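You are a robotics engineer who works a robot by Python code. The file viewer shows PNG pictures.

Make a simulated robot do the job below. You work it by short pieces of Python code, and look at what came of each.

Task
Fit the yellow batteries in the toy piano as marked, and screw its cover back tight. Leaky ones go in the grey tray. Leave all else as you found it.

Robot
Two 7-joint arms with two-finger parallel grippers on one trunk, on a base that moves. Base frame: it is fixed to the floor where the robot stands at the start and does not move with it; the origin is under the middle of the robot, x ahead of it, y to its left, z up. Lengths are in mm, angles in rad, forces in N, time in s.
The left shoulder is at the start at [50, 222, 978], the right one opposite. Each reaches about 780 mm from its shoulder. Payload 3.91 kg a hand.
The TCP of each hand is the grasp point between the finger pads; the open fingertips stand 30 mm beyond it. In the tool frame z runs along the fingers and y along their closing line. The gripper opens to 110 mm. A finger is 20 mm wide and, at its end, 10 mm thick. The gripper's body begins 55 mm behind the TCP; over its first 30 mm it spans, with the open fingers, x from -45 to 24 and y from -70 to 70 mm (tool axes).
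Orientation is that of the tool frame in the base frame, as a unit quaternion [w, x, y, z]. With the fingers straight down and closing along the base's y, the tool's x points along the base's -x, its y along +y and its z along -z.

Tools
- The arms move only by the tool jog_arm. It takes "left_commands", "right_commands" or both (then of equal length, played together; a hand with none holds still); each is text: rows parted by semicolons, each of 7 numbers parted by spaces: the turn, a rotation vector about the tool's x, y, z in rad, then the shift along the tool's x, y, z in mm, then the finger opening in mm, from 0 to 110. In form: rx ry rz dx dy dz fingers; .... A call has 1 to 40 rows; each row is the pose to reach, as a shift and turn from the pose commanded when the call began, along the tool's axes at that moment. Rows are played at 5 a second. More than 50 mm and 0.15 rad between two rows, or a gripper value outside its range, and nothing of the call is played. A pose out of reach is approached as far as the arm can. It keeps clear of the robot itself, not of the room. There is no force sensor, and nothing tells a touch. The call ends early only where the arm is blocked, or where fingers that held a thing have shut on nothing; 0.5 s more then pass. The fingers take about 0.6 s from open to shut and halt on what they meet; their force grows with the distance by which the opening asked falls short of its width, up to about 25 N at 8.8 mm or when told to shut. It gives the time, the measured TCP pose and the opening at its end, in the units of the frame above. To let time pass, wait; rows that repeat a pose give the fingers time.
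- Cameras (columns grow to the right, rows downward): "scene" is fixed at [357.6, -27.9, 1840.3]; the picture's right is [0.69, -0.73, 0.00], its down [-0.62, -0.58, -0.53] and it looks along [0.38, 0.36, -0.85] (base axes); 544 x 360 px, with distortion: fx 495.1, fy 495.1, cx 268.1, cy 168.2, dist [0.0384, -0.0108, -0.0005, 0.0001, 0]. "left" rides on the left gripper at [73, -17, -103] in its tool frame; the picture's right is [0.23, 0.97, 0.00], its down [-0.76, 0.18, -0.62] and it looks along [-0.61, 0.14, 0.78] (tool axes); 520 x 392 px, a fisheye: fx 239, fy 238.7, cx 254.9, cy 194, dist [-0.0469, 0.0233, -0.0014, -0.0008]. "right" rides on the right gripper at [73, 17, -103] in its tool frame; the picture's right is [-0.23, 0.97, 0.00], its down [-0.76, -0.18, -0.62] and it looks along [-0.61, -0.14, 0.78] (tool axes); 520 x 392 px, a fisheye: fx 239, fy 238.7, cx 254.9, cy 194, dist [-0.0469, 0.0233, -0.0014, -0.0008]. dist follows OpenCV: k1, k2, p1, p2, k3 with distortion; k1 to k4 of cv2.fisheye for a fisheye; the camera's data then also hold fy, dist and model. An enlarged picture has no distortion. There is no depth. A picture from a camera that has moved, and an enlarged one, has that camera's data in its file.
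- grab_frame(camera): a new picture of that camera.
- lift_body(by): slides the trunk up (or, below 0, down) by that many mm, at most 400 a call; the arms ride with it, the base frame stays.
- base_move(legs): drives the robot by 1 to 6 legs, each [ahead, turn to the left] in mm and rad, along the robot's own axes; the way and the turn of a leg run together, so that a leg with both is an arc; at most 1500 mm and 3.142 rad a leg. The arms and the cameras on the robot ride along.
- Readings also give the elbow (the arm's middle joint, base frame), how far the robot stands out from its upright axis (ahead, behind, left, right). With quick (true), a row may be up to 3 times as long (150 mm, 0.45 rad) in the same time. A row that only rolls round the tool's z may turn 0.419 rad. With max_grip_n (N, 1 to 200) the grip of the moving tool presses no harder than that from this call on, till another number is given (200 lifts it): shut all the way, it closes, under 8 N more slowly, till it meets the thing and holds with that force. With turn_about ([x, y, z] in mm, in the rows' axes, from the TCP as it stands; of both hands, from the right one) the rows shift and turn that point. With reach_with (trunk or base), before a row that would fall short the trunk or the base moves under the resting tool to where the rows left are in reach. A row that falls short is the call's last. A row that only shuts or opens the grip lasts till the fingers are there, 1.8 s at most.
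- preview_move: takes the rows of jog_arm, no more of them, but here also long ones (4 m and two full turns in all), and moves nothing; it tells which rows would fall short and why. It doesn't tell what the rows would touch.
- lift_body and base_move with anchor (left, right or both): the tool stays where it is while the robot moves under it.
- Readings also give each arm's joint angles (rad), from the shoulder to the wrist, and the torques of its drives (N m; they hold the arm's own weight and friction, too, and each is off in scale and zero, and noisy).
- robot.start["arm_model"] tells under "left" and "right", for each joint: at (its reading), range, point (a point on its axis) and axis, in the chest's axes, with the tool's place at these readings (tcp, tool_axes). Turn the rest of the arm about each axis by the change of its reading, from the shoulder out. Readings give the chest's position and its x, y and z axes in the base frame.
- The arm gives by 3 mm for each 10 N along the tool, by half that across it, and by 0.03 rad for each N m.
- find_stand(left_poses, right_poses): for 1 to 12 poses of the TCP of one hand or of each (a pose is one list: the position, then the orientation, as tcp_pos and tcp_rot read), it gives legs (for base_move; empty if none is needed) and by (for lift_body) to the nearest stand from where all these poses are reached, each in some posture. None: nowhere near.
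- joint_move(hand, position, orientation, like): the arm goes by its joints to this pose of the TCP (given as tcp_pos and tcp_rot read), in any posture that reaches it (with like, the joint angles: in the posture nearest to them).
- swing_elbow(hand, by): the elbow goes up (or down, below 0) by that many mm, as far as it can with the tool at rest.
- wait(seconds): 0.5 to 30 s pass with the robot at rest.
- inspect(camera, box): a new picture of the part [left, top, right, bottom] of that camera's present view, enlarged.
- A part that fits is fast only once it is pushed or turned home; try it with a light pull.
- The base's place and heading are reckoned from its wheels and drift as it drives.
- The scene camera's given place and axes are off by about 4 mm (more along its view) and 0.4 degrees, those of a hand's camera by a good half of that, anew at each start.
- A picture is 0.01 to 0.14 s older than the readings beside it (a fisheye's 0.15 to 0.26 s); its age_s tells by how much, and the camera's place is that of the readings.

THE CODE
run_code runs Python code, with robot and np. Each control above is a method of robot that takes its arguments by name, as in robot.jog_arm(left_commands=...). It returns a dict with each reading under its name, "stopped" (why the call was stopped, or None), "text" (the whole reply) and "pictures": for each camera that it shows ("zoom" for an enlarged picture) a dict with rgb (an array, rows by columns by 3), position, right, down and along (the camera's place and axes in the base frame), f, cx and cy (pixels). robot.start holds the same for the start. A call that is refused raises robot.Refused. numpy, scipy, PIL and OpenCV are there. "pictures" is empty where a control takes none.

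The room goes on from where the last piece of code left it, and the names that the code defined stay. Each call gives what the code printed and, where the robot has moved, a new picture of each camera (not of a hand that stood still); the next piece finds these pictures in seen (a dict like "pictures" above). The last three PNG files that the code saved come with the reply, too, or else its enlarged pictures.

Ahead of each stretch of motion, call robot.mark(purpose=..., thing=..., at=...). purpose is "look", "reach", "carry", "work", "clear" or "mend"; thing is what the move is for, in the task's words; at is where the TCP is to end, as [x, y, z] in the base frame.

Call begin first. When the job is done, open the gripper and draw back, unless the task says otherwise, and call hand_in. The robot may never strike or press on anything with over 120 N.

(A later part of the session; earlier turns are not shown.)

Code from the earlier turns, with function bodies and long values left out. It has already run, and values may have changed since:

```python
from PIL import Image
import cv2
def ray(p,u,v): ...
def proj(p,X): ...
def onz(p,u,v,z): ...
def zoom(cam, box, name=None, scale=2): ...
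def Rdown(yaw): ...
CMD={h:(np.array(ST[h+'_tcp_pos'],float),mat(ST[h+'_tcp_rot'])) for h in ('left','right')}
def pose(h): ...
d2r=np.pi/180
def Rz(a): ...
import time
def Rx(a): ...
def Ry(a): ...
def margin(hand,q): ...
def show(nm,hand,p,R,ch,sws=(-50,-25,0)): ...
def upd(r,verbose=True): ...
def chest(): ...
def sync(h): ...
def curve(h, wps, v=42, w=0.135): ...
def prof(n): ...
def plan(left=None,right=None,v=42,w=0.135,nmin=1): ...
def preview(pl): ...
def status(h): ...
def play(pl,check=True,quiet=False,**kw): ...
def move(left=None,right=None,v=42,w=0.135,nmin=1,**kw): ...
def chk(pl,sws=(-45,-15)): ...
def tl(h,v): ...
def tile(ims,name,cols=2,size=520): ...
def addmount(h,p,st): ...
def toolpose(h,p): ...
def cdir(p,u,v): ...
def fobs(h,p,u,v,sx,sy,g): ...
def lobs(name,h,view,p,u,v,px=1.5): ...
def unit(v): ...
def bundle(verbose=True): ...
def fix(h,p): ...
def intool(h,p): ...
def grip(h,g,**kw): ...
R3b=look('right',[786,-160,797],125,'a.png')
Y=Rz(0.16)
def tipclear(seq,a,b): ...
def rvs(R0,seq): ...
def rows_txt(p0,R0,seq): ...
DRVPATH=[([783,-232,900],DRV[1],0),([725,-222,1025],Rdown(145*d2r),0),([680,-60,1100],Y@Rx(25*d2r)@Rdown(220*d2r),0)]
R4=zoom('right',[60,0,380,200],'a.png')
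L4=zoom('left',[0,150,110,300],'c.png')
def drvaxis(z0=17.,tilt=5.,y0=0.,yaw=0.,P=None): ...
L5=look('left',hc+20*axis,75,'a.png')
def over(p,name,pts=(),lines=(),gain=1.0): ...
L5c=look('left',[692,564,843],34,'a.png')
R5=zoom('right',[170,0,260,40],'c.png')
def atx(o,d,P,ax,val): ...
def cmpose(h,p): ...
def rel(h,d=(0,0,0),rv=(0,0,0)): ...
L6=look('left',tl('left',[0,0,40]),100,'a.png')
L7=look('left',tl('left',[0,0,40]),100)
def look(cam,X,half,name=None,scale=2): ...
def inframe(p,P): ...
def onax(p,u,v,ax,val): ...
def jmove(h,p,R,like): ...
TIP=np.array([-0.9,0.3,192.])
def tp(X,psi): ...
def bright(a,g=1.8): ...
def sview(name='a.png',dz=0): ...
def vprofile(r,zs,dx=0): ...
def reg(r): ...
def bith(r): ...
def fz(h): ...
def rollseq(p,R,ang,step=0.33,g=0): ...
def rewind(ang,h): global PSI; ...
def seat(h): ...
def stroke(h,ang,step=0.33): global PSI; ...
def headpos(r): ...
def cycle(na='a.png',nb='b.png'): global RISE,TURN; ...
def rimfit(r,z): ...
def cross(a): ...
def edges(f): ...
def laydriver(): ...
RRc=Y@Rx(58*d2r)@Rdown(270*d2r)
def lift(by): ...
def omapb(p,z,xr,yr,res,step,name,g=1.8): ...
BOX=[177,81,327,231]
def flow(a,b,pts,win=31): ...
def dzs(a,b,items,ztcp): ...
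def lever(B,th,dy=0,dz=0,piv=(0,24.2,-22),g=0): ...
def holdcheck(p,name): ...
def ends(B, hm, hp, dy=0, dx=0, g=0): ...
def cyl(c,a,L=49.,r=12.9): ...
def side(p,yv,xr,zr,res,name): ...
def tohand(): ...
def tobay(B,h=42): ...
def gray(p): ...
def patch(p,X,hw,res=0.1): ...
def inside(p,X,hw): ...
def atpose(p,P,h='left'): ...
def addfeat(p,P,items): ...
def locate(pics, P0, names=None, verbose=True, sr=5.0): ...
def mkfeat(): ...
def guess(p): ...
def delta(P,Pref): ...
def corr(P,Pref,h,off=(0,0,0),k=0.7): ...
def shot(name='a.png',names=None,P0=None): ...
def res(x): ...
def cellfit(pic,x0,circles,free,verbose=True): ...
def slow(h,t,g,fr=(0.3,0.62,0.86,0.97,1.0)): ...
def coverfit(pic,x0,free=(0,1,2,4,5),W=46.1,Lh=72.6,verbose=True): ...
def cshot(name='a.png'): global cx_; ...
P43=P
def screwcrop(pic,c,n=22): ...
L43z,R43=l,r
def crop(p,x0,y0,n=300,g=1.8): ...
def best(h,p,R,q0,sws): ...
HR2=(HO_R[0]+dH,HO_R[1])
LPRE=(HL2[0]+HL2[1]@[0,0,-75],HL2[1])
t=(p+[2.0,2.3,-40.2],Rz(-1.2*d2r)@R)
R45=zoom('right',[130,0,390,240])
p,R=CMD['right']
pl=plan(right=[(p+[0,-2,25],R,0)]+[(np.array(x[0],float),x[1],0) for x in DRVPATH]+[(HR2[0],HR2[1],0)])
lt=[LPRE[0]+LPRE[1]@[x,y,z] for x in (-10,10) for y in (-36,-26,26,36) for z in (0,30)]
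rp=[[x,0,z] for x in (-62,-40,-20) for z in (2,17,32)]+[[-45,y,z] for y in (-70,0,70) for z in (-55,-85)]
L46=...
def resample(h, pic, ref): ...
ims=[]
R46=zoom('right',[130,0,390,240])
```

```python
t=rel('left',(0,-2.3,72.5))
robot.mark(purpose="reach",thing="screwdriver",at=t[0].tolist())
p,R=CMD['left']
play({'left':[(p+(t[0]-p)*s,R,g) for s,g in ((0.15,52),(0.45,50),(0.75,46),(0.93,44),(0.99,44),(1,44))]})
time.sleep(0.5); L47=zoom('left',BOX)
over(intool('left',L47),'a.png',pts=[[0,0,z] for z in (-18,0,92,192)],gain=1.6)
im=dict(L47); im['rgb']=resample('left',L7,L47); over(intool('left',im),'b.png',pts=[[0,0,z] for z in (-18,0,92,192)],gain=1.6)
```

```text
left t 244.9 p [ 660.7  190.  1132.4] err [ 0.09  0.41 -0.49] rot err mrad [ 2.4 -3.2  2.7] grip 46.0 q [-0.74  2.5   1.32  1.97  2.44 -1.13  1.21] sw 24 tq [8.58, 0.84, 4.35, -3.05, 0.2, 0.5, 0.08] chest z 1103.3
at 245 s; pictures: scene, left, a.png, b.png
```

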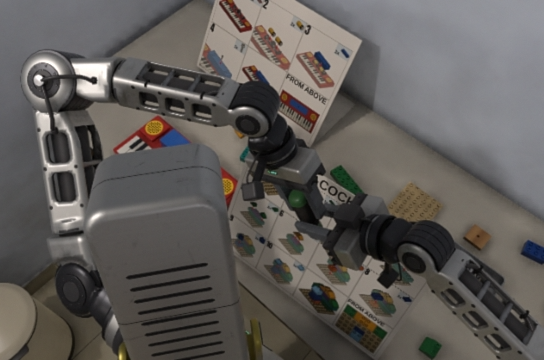

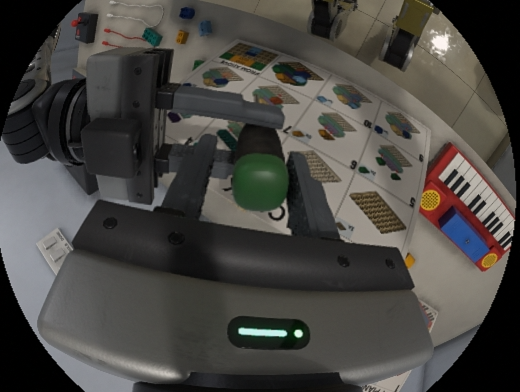

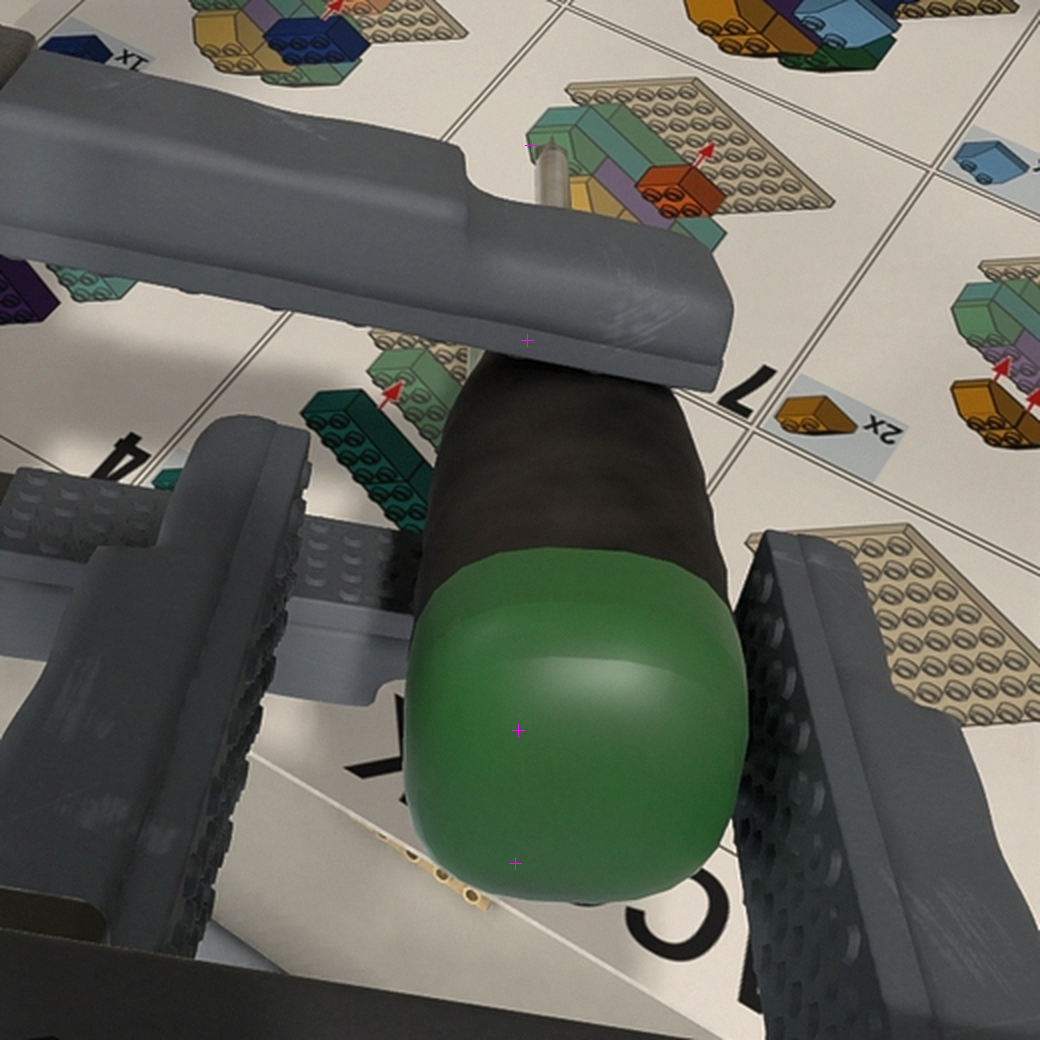

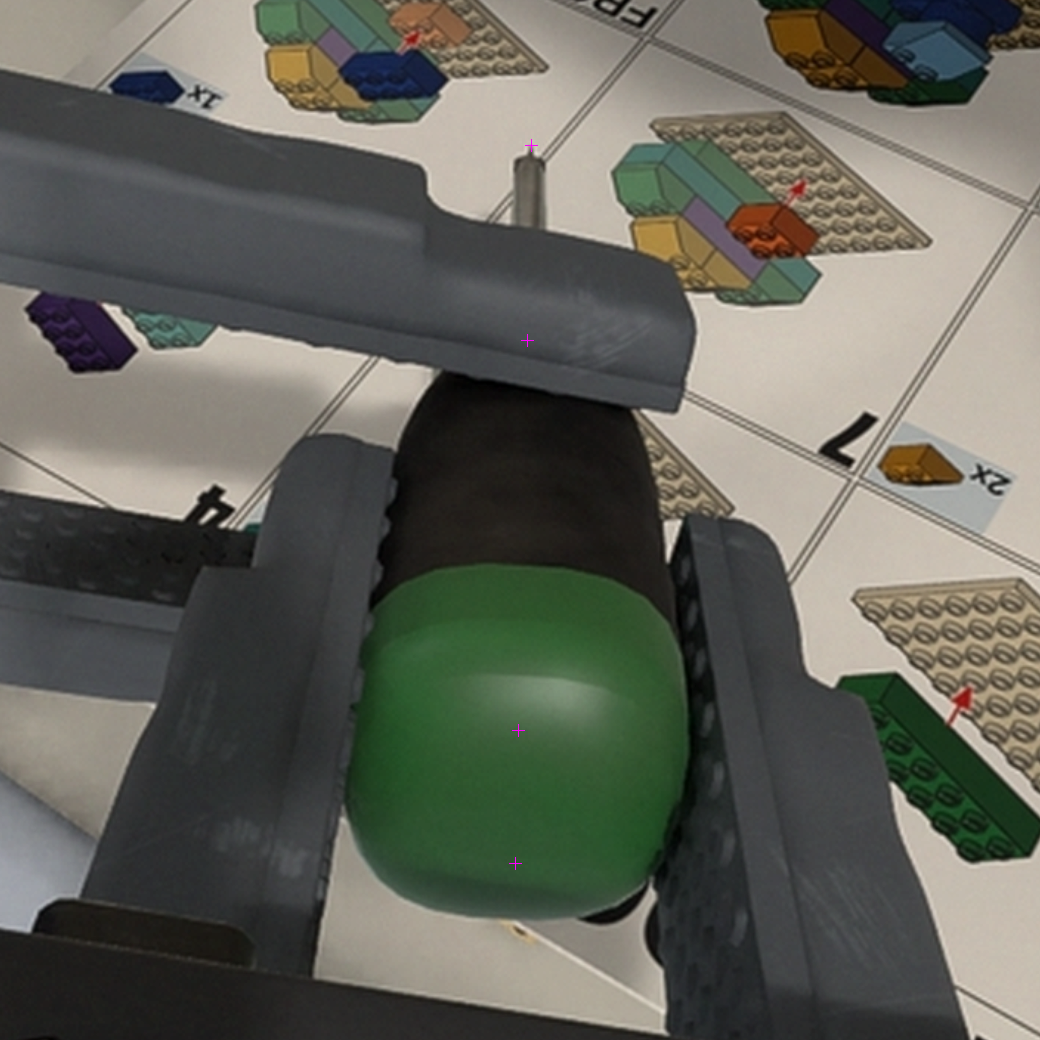

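```python
t=rel('left',(2.3,4.2,0))
play({'left':slow('left',t,38,(0.3,0.6,1.0))})
time.sleep(0.5); L47=zoom('left',BOX)
over(intool('left',L47),'a.png',pts=[[0,0,z] for z in (-18,0,92,192)],gain=1.6)
```

```text
left t 245.8 p [ 657.9  193.  1129. ] err [ 0.15  0.1  -1.95] rot err mrad [ 2.4 -3.2  2.7] grip 37.4 q [-0.74  2.48  1.31  1.99  2.44 -1.12  1.21] sw 24 tq [8.02, 1.16, 4.5, -2.92, 0.17, 0.51, 0.08] chest z 1103.3
at 246 s; pictures: scene, left, a.png
```

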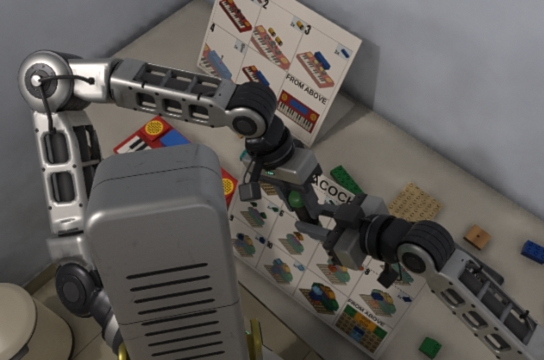

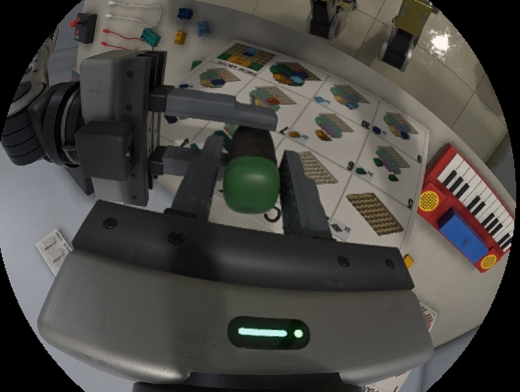

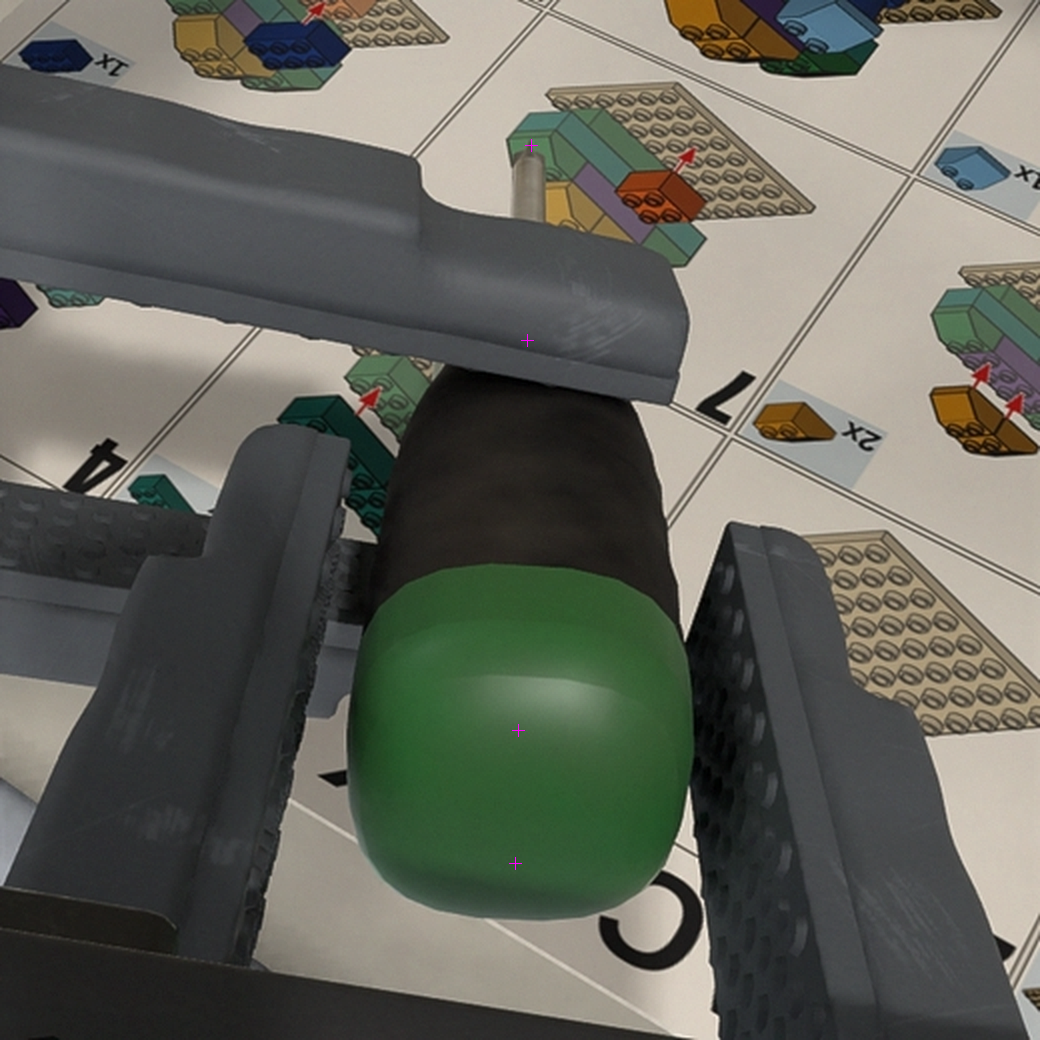

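```python
grip('left',0)
HL3=CMD['left']; HR3=CMD['right']; print(pose('left')[0],pose('right')[0])
bk=rel('right',(0,0,-42)); B3=bk
robot.mark(purpose="clear",thing="screwdriver",at=bk[0].tolist())
grip('right',56,quiet=True)
move(right=[(bk[0],bk[1],56)],v=25)
q=atpose(L43z,P43); zt=839.24+7.35
cen=onz(q,380+503/3,390+706/3,zt); angs=[np.degrees(np.arctan2(*(onz(q,380+u/3,390+v/3,zt)-cen)[1::-1])) for u,v in ((305,802),(635,868))]
print(cen,angs,np.mod(angs,90))
X0=np.array([698,566.3,841.9]); PSI=306.
hv=tp(X0+[0,0,3.2+9],PSI)
plS=plan(left=[(np.array([640,300,1160.]),Y@Rx(-12*d2r)@Rdown(205*d2r),0),(np.array([655,470,1125.]),Rdown(268*d2r),0),(hv[0]+[-3,-6,28],hv[1],0),(hv[0]+[0,0,6],hv[1],0)])
plS['left']+=[(hv[0]+[0,0,h],hv[1],0) for h in (2,0,0)]
chk(plS,(25,)); print(tipclear(plS['left'],[0,0,0],[0,0,192])); print([np.round(s[0]+s[1]@TIP).tolist() for s in plS['left']])
```

```text
left t 246.4 p [ 657.9  193.  1128.9] err [ 0.15  0.1  -2.05] rot err mrad [ 4.3 -1.6  0.4] grip 28.7 q [-0.74  2.48  1.31  1.99  2.44 -1.12  1.21] sw 24 tq [8.43, 1.15, 4.8, -3.31, 0.27, 0.46, 0.06] chest z 1103.3
[ 657.9  193.  1128.9] [ 665.8  154.2 1094.9]
right t 248.0 p [ 671.1  119.  1117.4] err [-1.57 -0.84  0.14] rot err mrad [ 0.7 -1.  -0.4] grip 56.5 q [ 1.61  0.97 -1.17  2.2   2.15 -0.93 -0.34] sw -11 tq [8.35, -0.31, 4.85, -1.73, 0.21, 0.77, -0.07] chest z 1103.3
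[693.27 565.43 846.59] [np.float64(-135.9596354508213), np.float64(-43.63380459714763)] [44.04 46.37]
left rows 22 sw 25 clear (103, 'fing', 'card', 0) margin (0.1, 2, 0)
every row is in reach
(36, 8)
[[670.0, 119.0, 963.0], [665.0, 148.0, 966.0], [659.0, 188.0, 971.0], [652.0, 227.0, 973.0], [647.0, 265.0, 972.0], [649.0, 295.0, 970.0], [650.0, 326.0, 966.0], [652.0, 356.0, 961.0], [653.0, 385.0, 955.0], [654.0, 413.0, 948.0], [655.0, 440.0, 941.0], [655.0, 465.0, 934.0], [658.0, 486.0, 928.0], [666.0, 506.0, 921.0], [675.0, 525.0, 913.0], [685.0, 542.0, 902.0], [693.0, 557.0, 887.0], [697.0, 564.0, 870.0], [698.0, 566.0, 860.0], [698.0, 566.0, 856.0], [698.0, 566.0, 854.0], [698.0, 566.0, 854.0]]
at 248 s; pictures: scene, right, left
```

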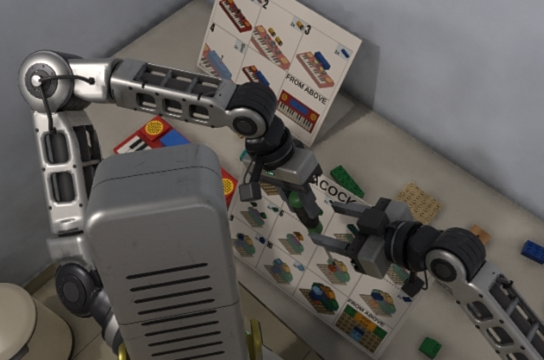

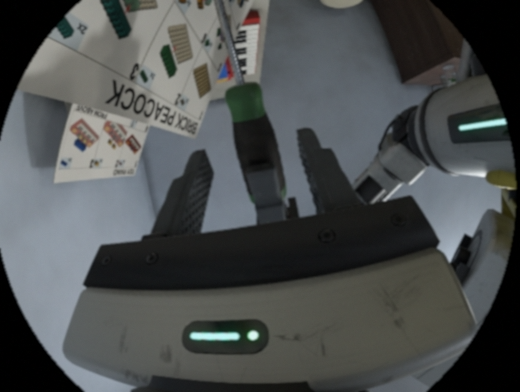

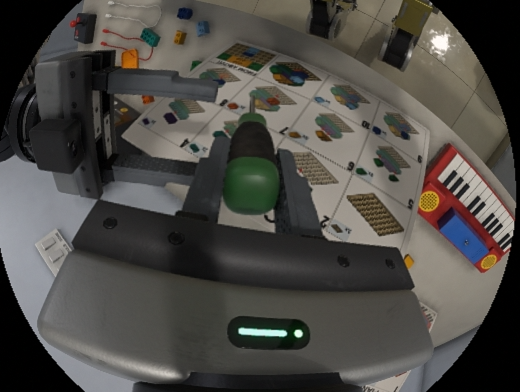

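```python
RW3=(np.array([634,100,1160.]),RRc)
pr=plan(right=[(RW3[0],RW3[1],56)],nmin=7)['right']; n=len(plS['left'])
plS['right']=([(CMD['right'][0],CMD['right'][1],56)]*3+pr+[pr[-1]]*n)[:n]
robot.mark(purpose="carry",thing="screwdriver",at=hv[0].tolist())
play(plS); print(fz('left')); time.sleep(0.5)
SC=np.array([696.5,566.5,843.1])
L48,R48=sview('a.png',6)
Image.fromarray(bright(L48['rgb'][360:680,360:680],2.0)).resize((960,960),Image.BICUBIC).save('a.png')
Image.fromarray(bright(R48['rgb'][400:720,390:710],1.6)).resize((960,960),Image.BICUBIC).save('b.png')
```

```text
left t 252.4 p [ 699.3  565.1 1043.7] err [ 0.53 -0.65 -2.4 ] rot err mrad [ 1.7 -5.4 -2.7] grip 28.7 q [-0.54  2.11  0.59  1.62  2.02 -1.53  2.37] sw 20 tq [8.77, 7.3, 5.56, -1.78, 0.02, 0.08, 0.08] chest z 1103.7
right t 252.4 p [ 634.1   99.2 1160.9] err [ 0.1 -0.8  0.9] rot err mrad [ 0.7 -1.  -0.4] grip 56.5 q [ 1.73  1.03 -1.09  2.27  2.28 -0.98 -0.24] sw -13 tq [7.17, -1.06, 4.29, -2.59, 0.2, 0.78, -0.09] chest z 1103.7
23.9
at 252 s; pictures: scene, right, left, a.png, b.png
```

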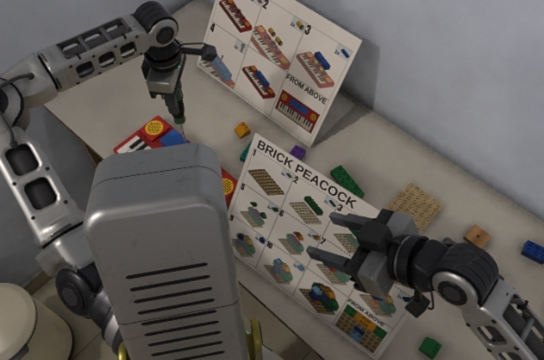

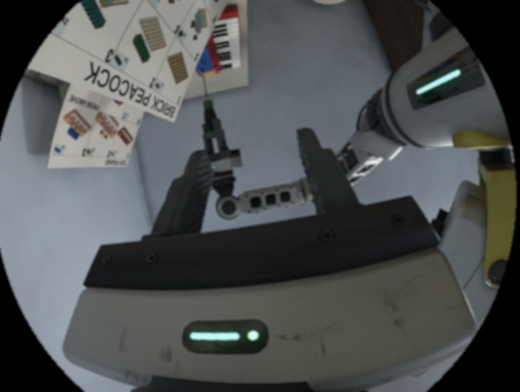

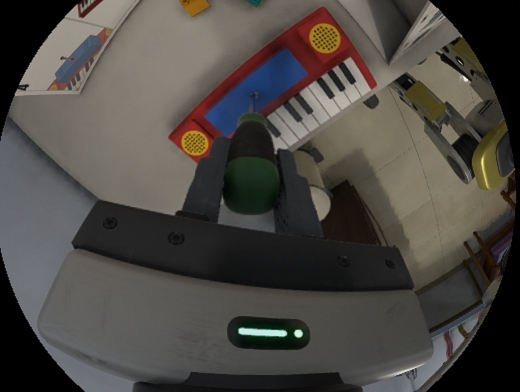

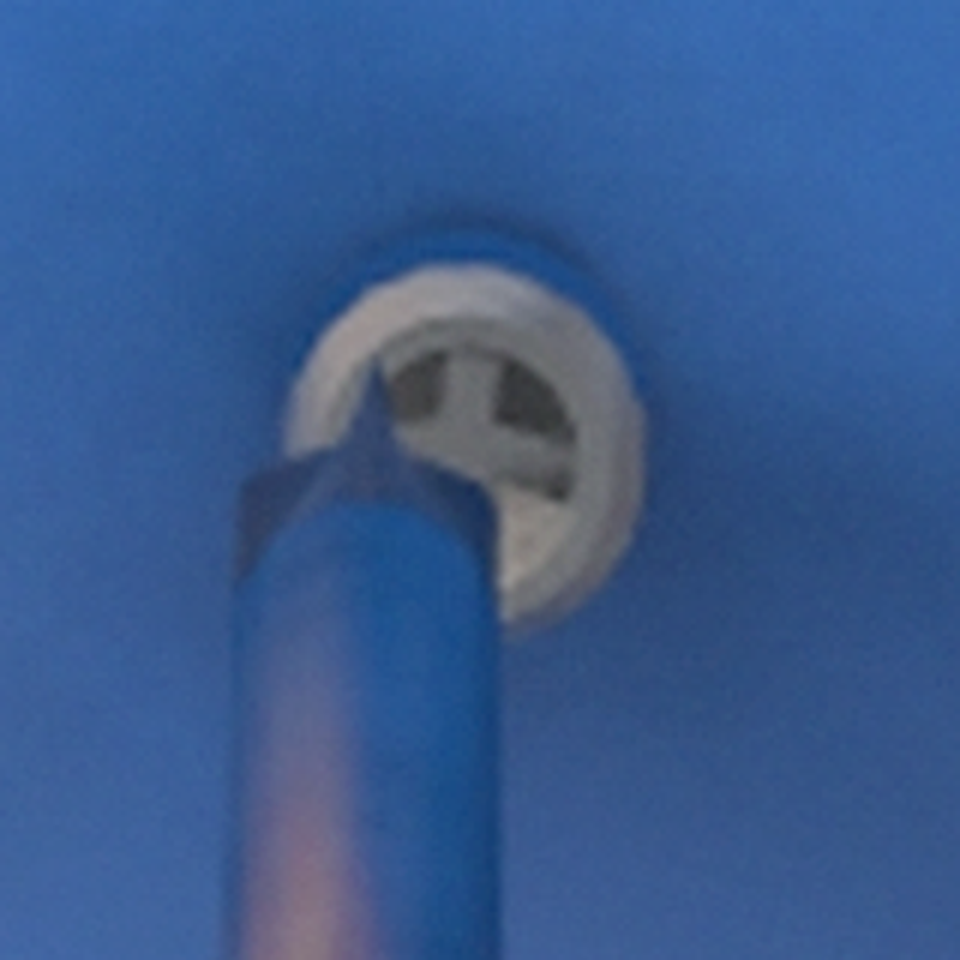

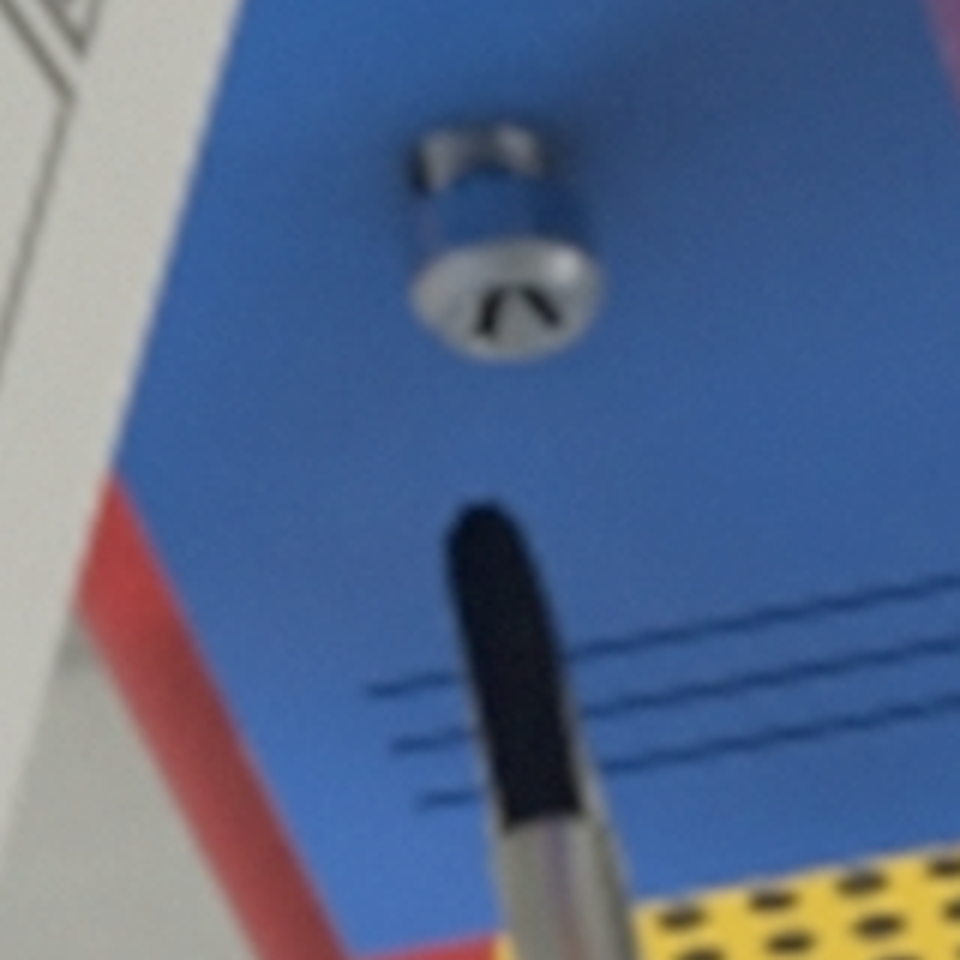

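```python
def lp(u,v): return 360+u/3,360+v/3
def rp_(u,v): return 390+u/3,400+v/3
def tri2(l,ul,r,ur):
    A=np.zeros((3,3)); B=np.zeros(3)
    for o,d in (ray(fix('left',l),*lp(*ul)),ray(fix('right',r),*rp_(*ur))):
        M=np.eye(3)-np.outer(d,d); A+=M; B+=M@o
    return np.linalg.solve(A,B)
H=tri2(L48,(465,467),R48,(510,318)); T=tri2(L48,(371,434),R48,(478,506)); print(H,T,H-T)
print('tip in tool',onz(intool('left',L48),*lp(371,434),192))
ql=fix('left',L48); print('left only',onz(ql,*lp(465,467),846)-onz(ql,*lp(371,434),846+(T-H)[2]))
```

```text
[695.32 566.76 845.89] [698.8  566.62 853.98] [-3.48  0.15 -8.09]
tip in tool [ -0.88  -0.18 192.  ]
left only [-3.6   0.18 -8.09]
at 252 s; pictures: none, as the robot has not moved
```

```python
X0=np.array([694.5,566.45,842.8])
t=tp(X0+[0,0,3.2+1.0],PSI)
play({'left':slow('left',t,0,(0.3,0.6,0.9,1.0,1.0))}); print(fz('left')); time.sleep(0.5)
def sv(dz=6):
    l,r=sview('a.png',dz)
    Image.fromarray(bright(l['rgb'][360:680,360:680],2.0)).resize((960,960),Image.BICUBIC).save('a.png')
    Image.fromarray(bright(r['rgb'][400:720,390:710],1.6)).resize((960,960),Image.BICUBIC).save('b.png')
    return l,r
L49,R49=sv()
```

```text
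left t 253.5 p [ 696.4  565.7 1037.5] err [ 1.13 -0.2  -1.5 ] rot err mrad [ 1.7 -5.4 -2.7] grip 28.7 q [-0.53  2.09  0.58  1.64  2.01 -1.52  2.38] sw 19 tq [8.49, 7.94, 5.62, -1.81, 0.05, 0.02, 0.04] chest z 1103.7
24.1
at 254 s; pictures: scene, left, a.png, b.png
```

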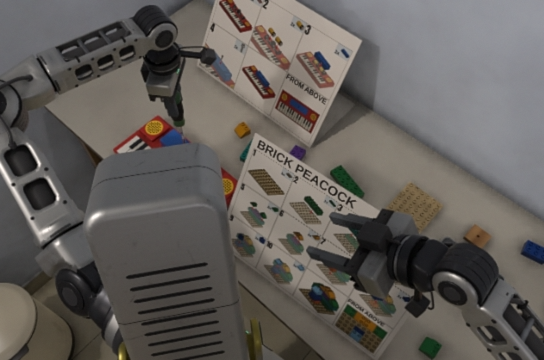

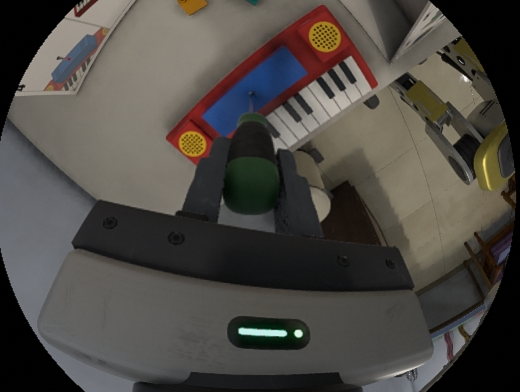

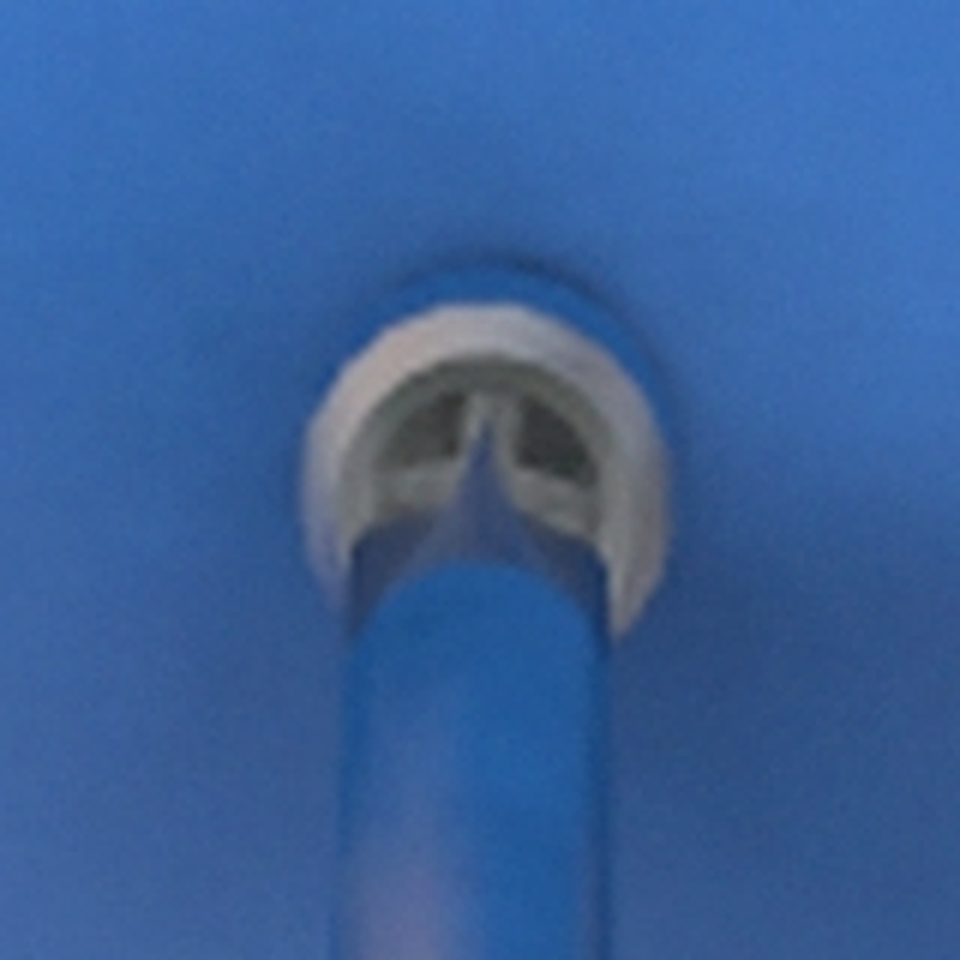

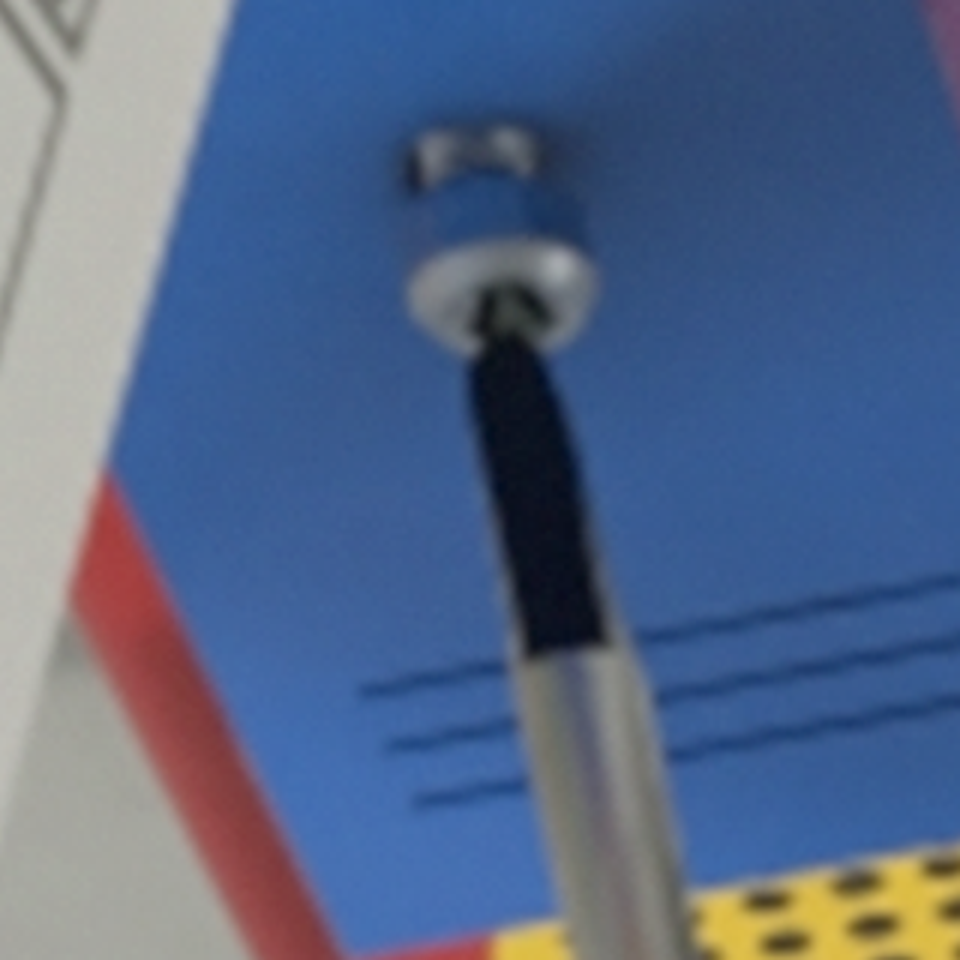

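```python
X0=X0+[-0.3,0.5,0]
REF2=R49['rgb'].copy()
def reg2(r):
    t=cv2.cvtColor(REF2[560:800,660:960],cv2.COLOR_RGB2GRAY); m=cv2.matchTemplate(cv2.cvtColor(r['rgb'],cv2.COLOR_RGB2GRAY),t,cv2.TM_CCOEFF_NORMED)
    y,x=np.unravel_index(m.argmax(),m.shape); return np.array([x-660,y-560]),m.max()
def tm(r,box,sr=(20,70)):
    x0,y0,x1,y1=box; sh,_=reg2(r); t=REF2[y0:y1,x0:x1].astype(np.float32)
    s=r['rgb'][y0+sh[1]-sr[1]:y1+sh[1]+sr[1],x0+sh[0]-sr[0]:x1+sh[0]+sr[0]].astype(np.float32)
    t=cv2.resize(t,None,fx=3,fy=3,interpolation=cv2.INTER_CUBIC); s=cv2.resize(s,None,fx=3,fy=3,interpolation=cv2.INTER_CUBIC)
    m=cv2.matchTemplate(s,t,cv2.TM_CCOEFF_NORMED); y,x=np.unravel_index(m.argmax(),m.shape); return x/3-sr[0],y/3-sr[1],m.max()
def meas(r):
    h=tm(r,(522,468,594,497),(20,40)); b=tm(r,(560,600,605,640),(30,110))
    print('head proud %.2f (dx %.1f, q %.2f); tip over tight top %.2f (q %.2f); depth in head %.2f'%(3.1+h[1]/7.5,h[0],h[2],3.9+b[1]/7.5,b[2],(h[1]-b[1])/7.5-0.8),'reg',reg2(r))
def sv2(name='a.png'):
    time.sleep(0.5); l,r=sview(name,3); meas(r); print('fz',fz('left')); return l,r
s=seat(-1.7); robot.mark(purpose="work",thing="cover screw",at=s[-1][0].tolist())
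play({'left':s+[s[-1]]})
l,r=sv2()
```

```text
left t 254.4 p [ 696.5  566.4 1034.1] err [1.53 0.   1.  ] rot err mrad [ 0.8 -7.2 -1.8] grip 28.7 q [-0.53  2.08  0.58  1.65  2.   -1.51  2.38] sw 19 tq [6.72, 7.5, 3.96, -1.21, -0.13, -0.08, 0.04] chest z 1103.8
head proud 3.10 (dx 0.7, q 0.99); tip over tight top 0.21 (q 0.99); depth in head 2.89 reg (array([ 0, -1]), np.float32(0.99806106))
fz 19.2
at 254 s; pictures: scene, left, a.png
```

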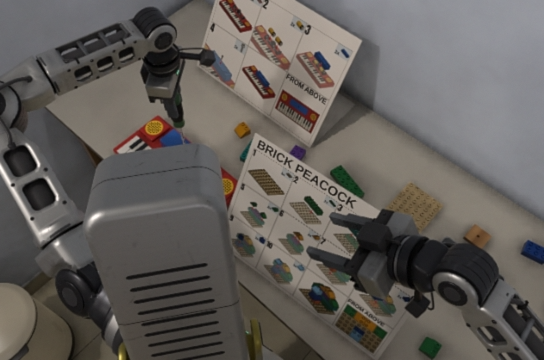

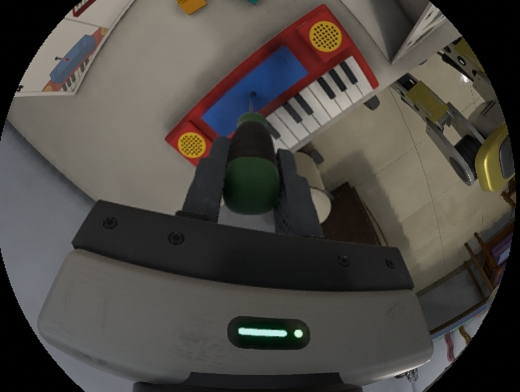

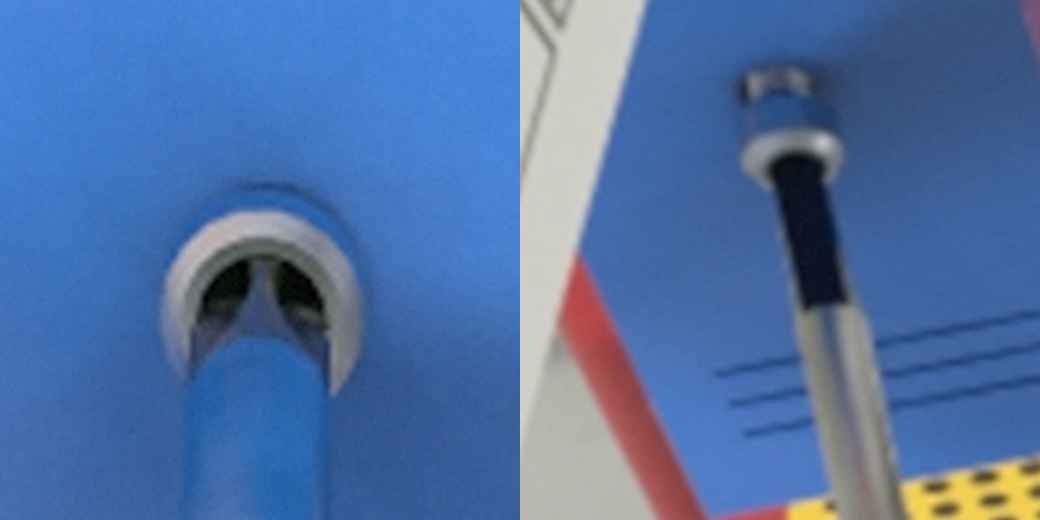

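```python
def turn(ang,dz,step=0.33,start=None):
    global PSI
    p,R=start or CMD['left']; s=rollseq(p,R,ang*d2r,step); PSI+=ang
    return [(x[0]+[0,0,dz*(i+1)/len(s)],x[1],0) for i,x in enumerate(s)]
play({'left':turn(-274,-0.8)})
l,r=sv2()
```

```text
left t 258.2 p [ 696.3  565.6 1033.6] err [ 1.33 -0.8   1.3 ] rot err mrad [ 6.1 -6.6  0.8] grip 28.7 q [-0.78  1.97  0.95  1.65  1.85 -1.67 -2.34] sw 7 tq [5.97, 6.34, 4.03, -0.56, 0.27, -0.06, 0.01] chest z 1103.5
head proud 2.43 (dx -1.3, q 0.98); tip over tight top -0.59 (q 0.97); depth in head 3.02 reg (array([-19,  18]), np.float32(0.99801403))
fz 17.1
at 258 s; pictures: scene, left, a.png
```

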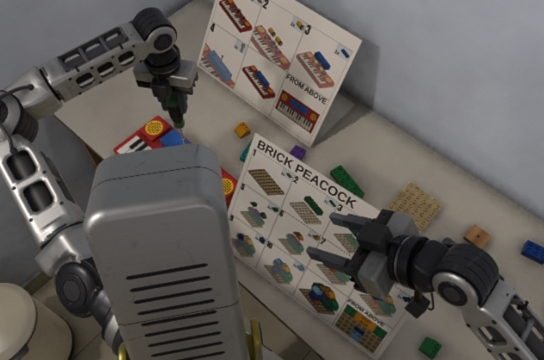

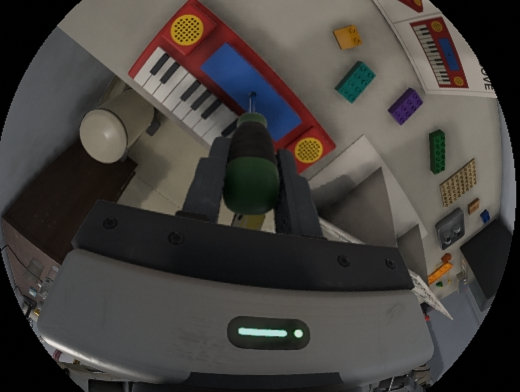

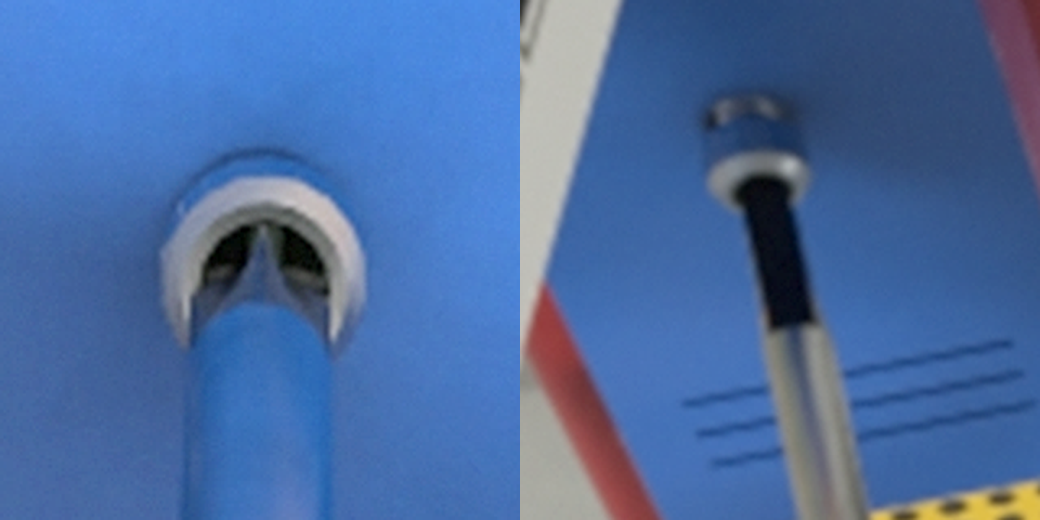

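```python
def meas(r):
    h=tm(r,(522,468,594,497),(20,40)); b=tm(r,(560,600,605,640),(30,110))
    out=(3.1+h[1]/7.5,(h[1]-b[1])/7.5-0.8)
    print('head proud %.2f (dx %.1f, q %.2f); depth in head %.2f (q %.2f)'%(out[0],h[0],h[2],out[1],b[2]),'reg',reg2(r)); return out
def sv2(name='a.png'):
    global M_
    time.sleep(0.3); l,r=sview(name,3); M_=meas(r); print('fz',fz('left'),'PSI',PSI); return l,r
def reseat(ang,hup,hdn):
    s=rewind(ang,hup); p,R,_=s[-1]; p2,_=tp(X0+[0,0,hdn],PSI)
    return s+[(p+(p2-p)*k,R,0) for k in (0.15,0.45,0.75,1.0)]
play({'left':reseat(273.5,4.6,-2.3)},quiet=True)
l,r=sv2('a.png')
if M_[1]>2.4:
    play({'left':turn(-274,-0.7)}); l,r=sv2('b.png')
```

```text
head proud 2.48 (dx -1.0, q 0.98); depth in head 2.18 (q 0.99) reg (array([-19,  20]), np.float32(0.99721557))
fz 21.1 PSI 305.5
at 263 s; pictures: scene, left, a.png
```

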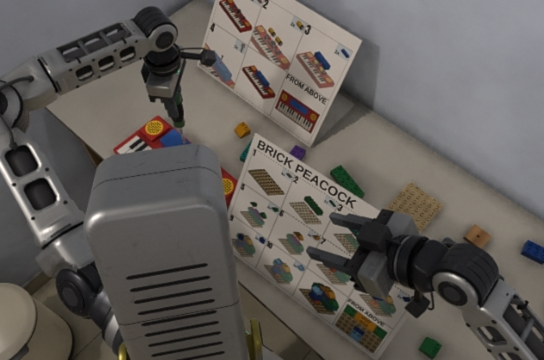

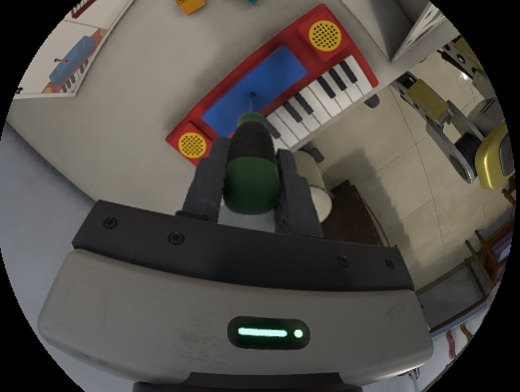

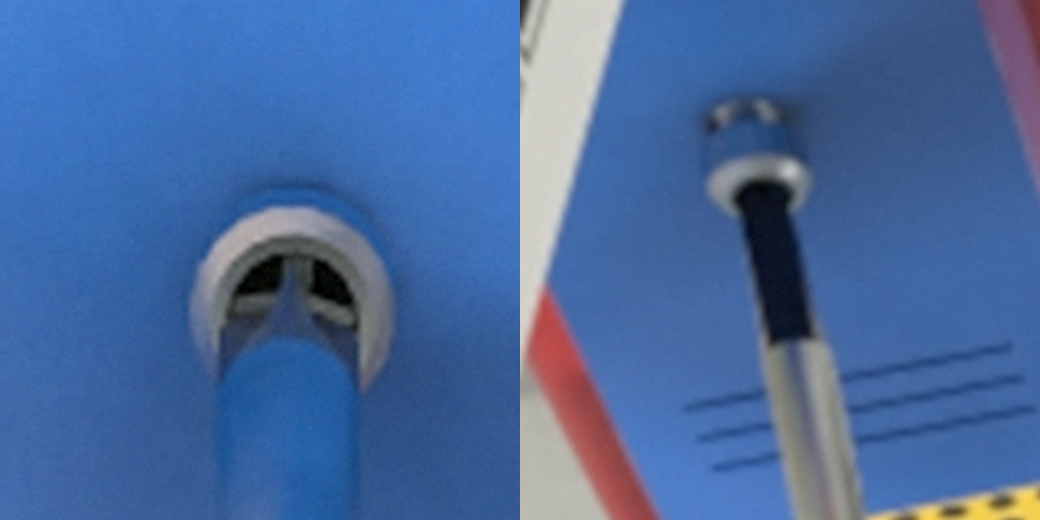

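```python
p,R=CMD['left']
play({'left':turn(-274,-0.5,start=(p+[0,0,-0.5],R))}); l,r=sv2('b.png')
```

```text
left t 266.5 p [ 695.8  565.6 1034.2] err [ 0.83 -0.79  2.7 ] rot err mrad [11.2 -3.1 -1.1] grip 28.7 q [-0.76  1.98  0.92  1.65  1.86 -1.66 -2.35] sw 8 tq [6.91, 5.32, 4.1, -0.44, 0.14, 0.07, 0.01] chest z 1103.4
head proud 1.90 (dx -2.0, q 0.98); depth in head 3.02 (q 0.97) reg (array([-19,  19]), np.float32(0.9973385))
fz 18.1 PSI 31.5
at 266 s; pictures: scene, left, b.png
```

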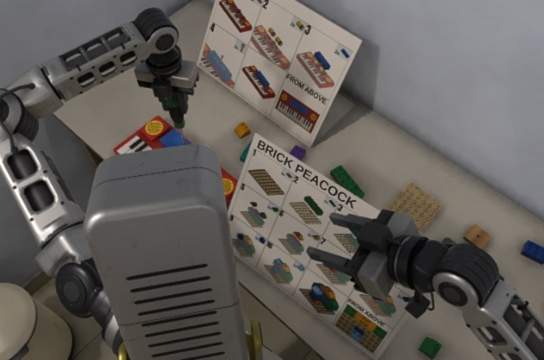

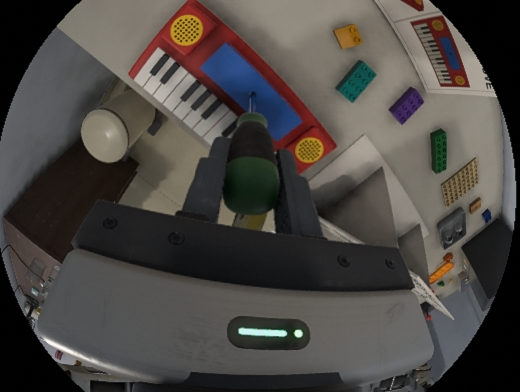

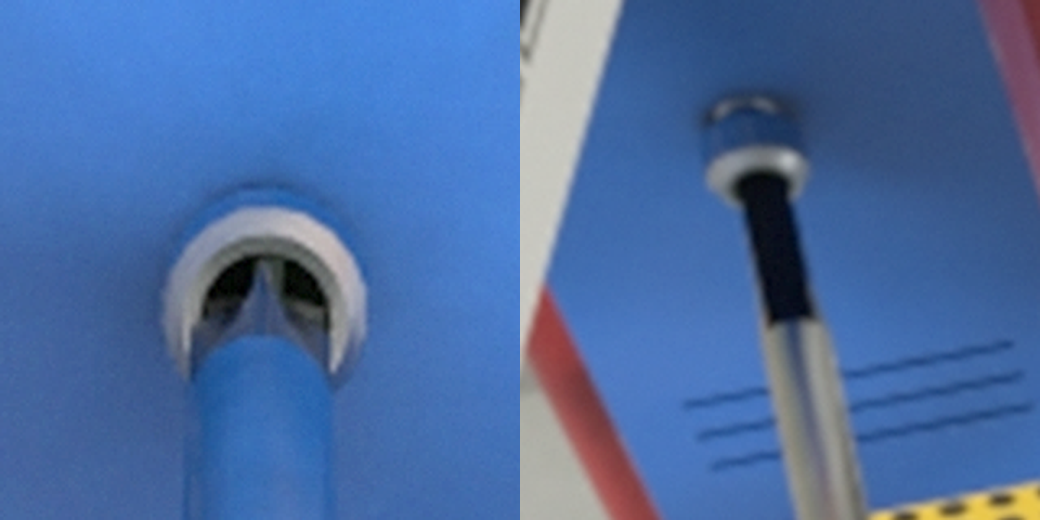

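```python
def cycle(back,ang,proud,press=2.3):
    s=reseat(back,proud+2.1,proud-2.9-press)
    s+=turn(ang,ang/360*0.8,start=s[-1][:2]); play({'left':s})
cycle(268.5,-270,1.9); l,r=sv2('a.png')
if abs(M_[0]-1.3)<0.25 and M_[1]>2.6:
    cycle(270,-270,1.3); l,r=sv2('b.png')
```

```text
left t 274.4 p [ 696.3  566.  1031.8] err [ 1.39 -0.32  0.9 ] rot err mrad [ 4.9 -2.8  2.2] grip 28.7 q [-0.79  1.97  0.96  1.65  1.85 -1.67 -2.38] sw 7 tq [6.91, 6.63, 4.89, -0.8, 0.52, 0.13, 0.02] chest z 1104.5
head proud 1.19 (dx -3.0, q 0.98); depth in head 2.98 (q 0.96) reg (array([-19,  18]), np.float32(0.9975313))
fz 19.8 PSI 30.0
left t 282.4 p [ 696.8  566.5 1031.1] err [1.89 0.18 0.8 ] rot err mrad [ 6.3 -0.4  0.3] grip 28.7 q [-0.78  1.98  0.94  1.65  1.86 -1.66 -2.38] sw 8 tq [7.86, 5.68, 4.76, -0.46, 0.19, 0.1, 0.0] chest z 1104.6
head proud 0.74 (dx -3.3, q 0.98); depth in head 3.02 (q 0.97) reg (array([-20,  21]), np.float32(0.99747705))
fz 20.5 PSI 30.0
at 282 s; pictures: scene, a.png, b.png
```

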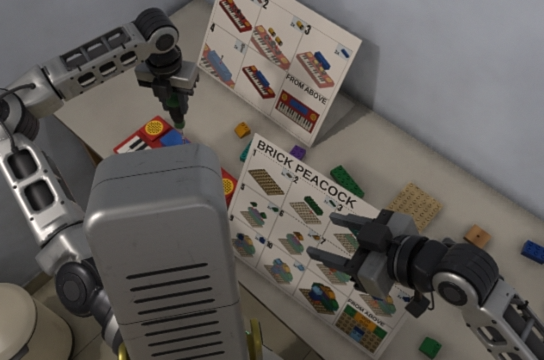

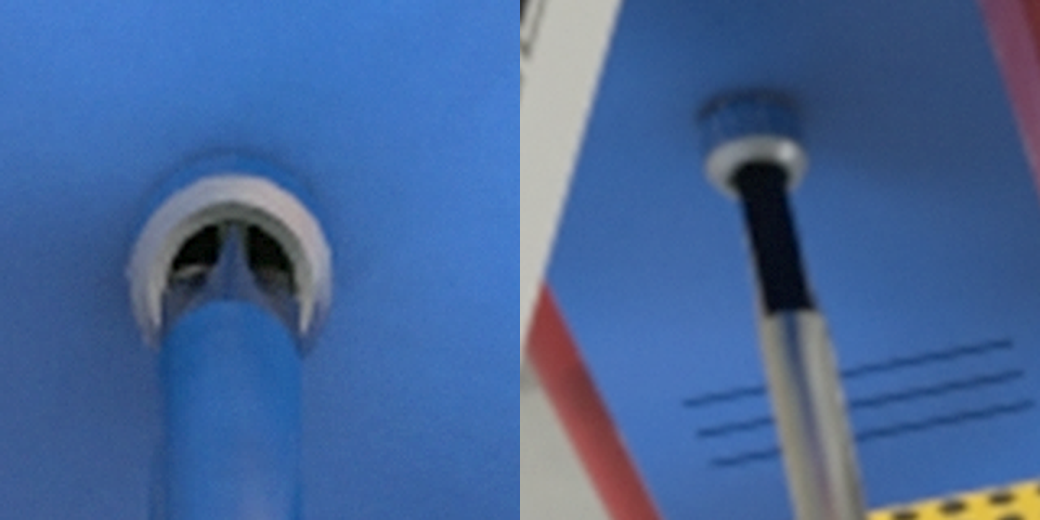

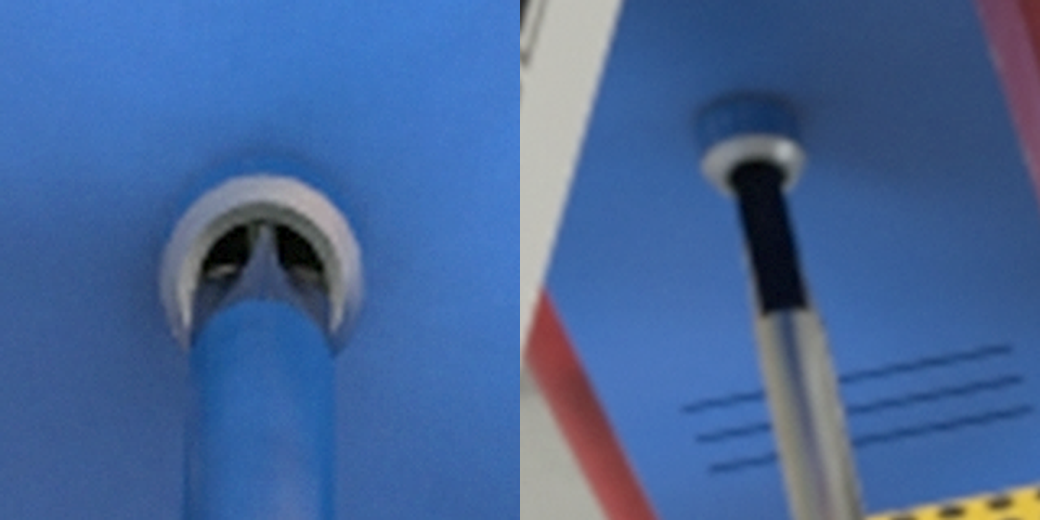

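```python
cycle(273,-210,0.7,3.3); l,r=sv2('a.png')
```

```text
left t 290.0 p [ 694.8  566.7 1031. ] err [-0.14  0.34  2.17] rot err mrad [ 8.6 -2.6 -1.5] grip 28.7 q [-0.74  1.99  0.88  1.65  1.87 -1.64 -1.29] sw 9 tq [5.44, 6.29, 3.92, -0.57, 0.62, 0.31, 0.0] chest z 1104.9
head proud 0.17 (dx -4.7, q 0.96); depth in head 2.98 (q 0.87) reg (array([-21,  18]), np.float32(0.99204427))
fz 16.2 PSI 93.0
at 290 s; pictures: scene, left, a.png
```

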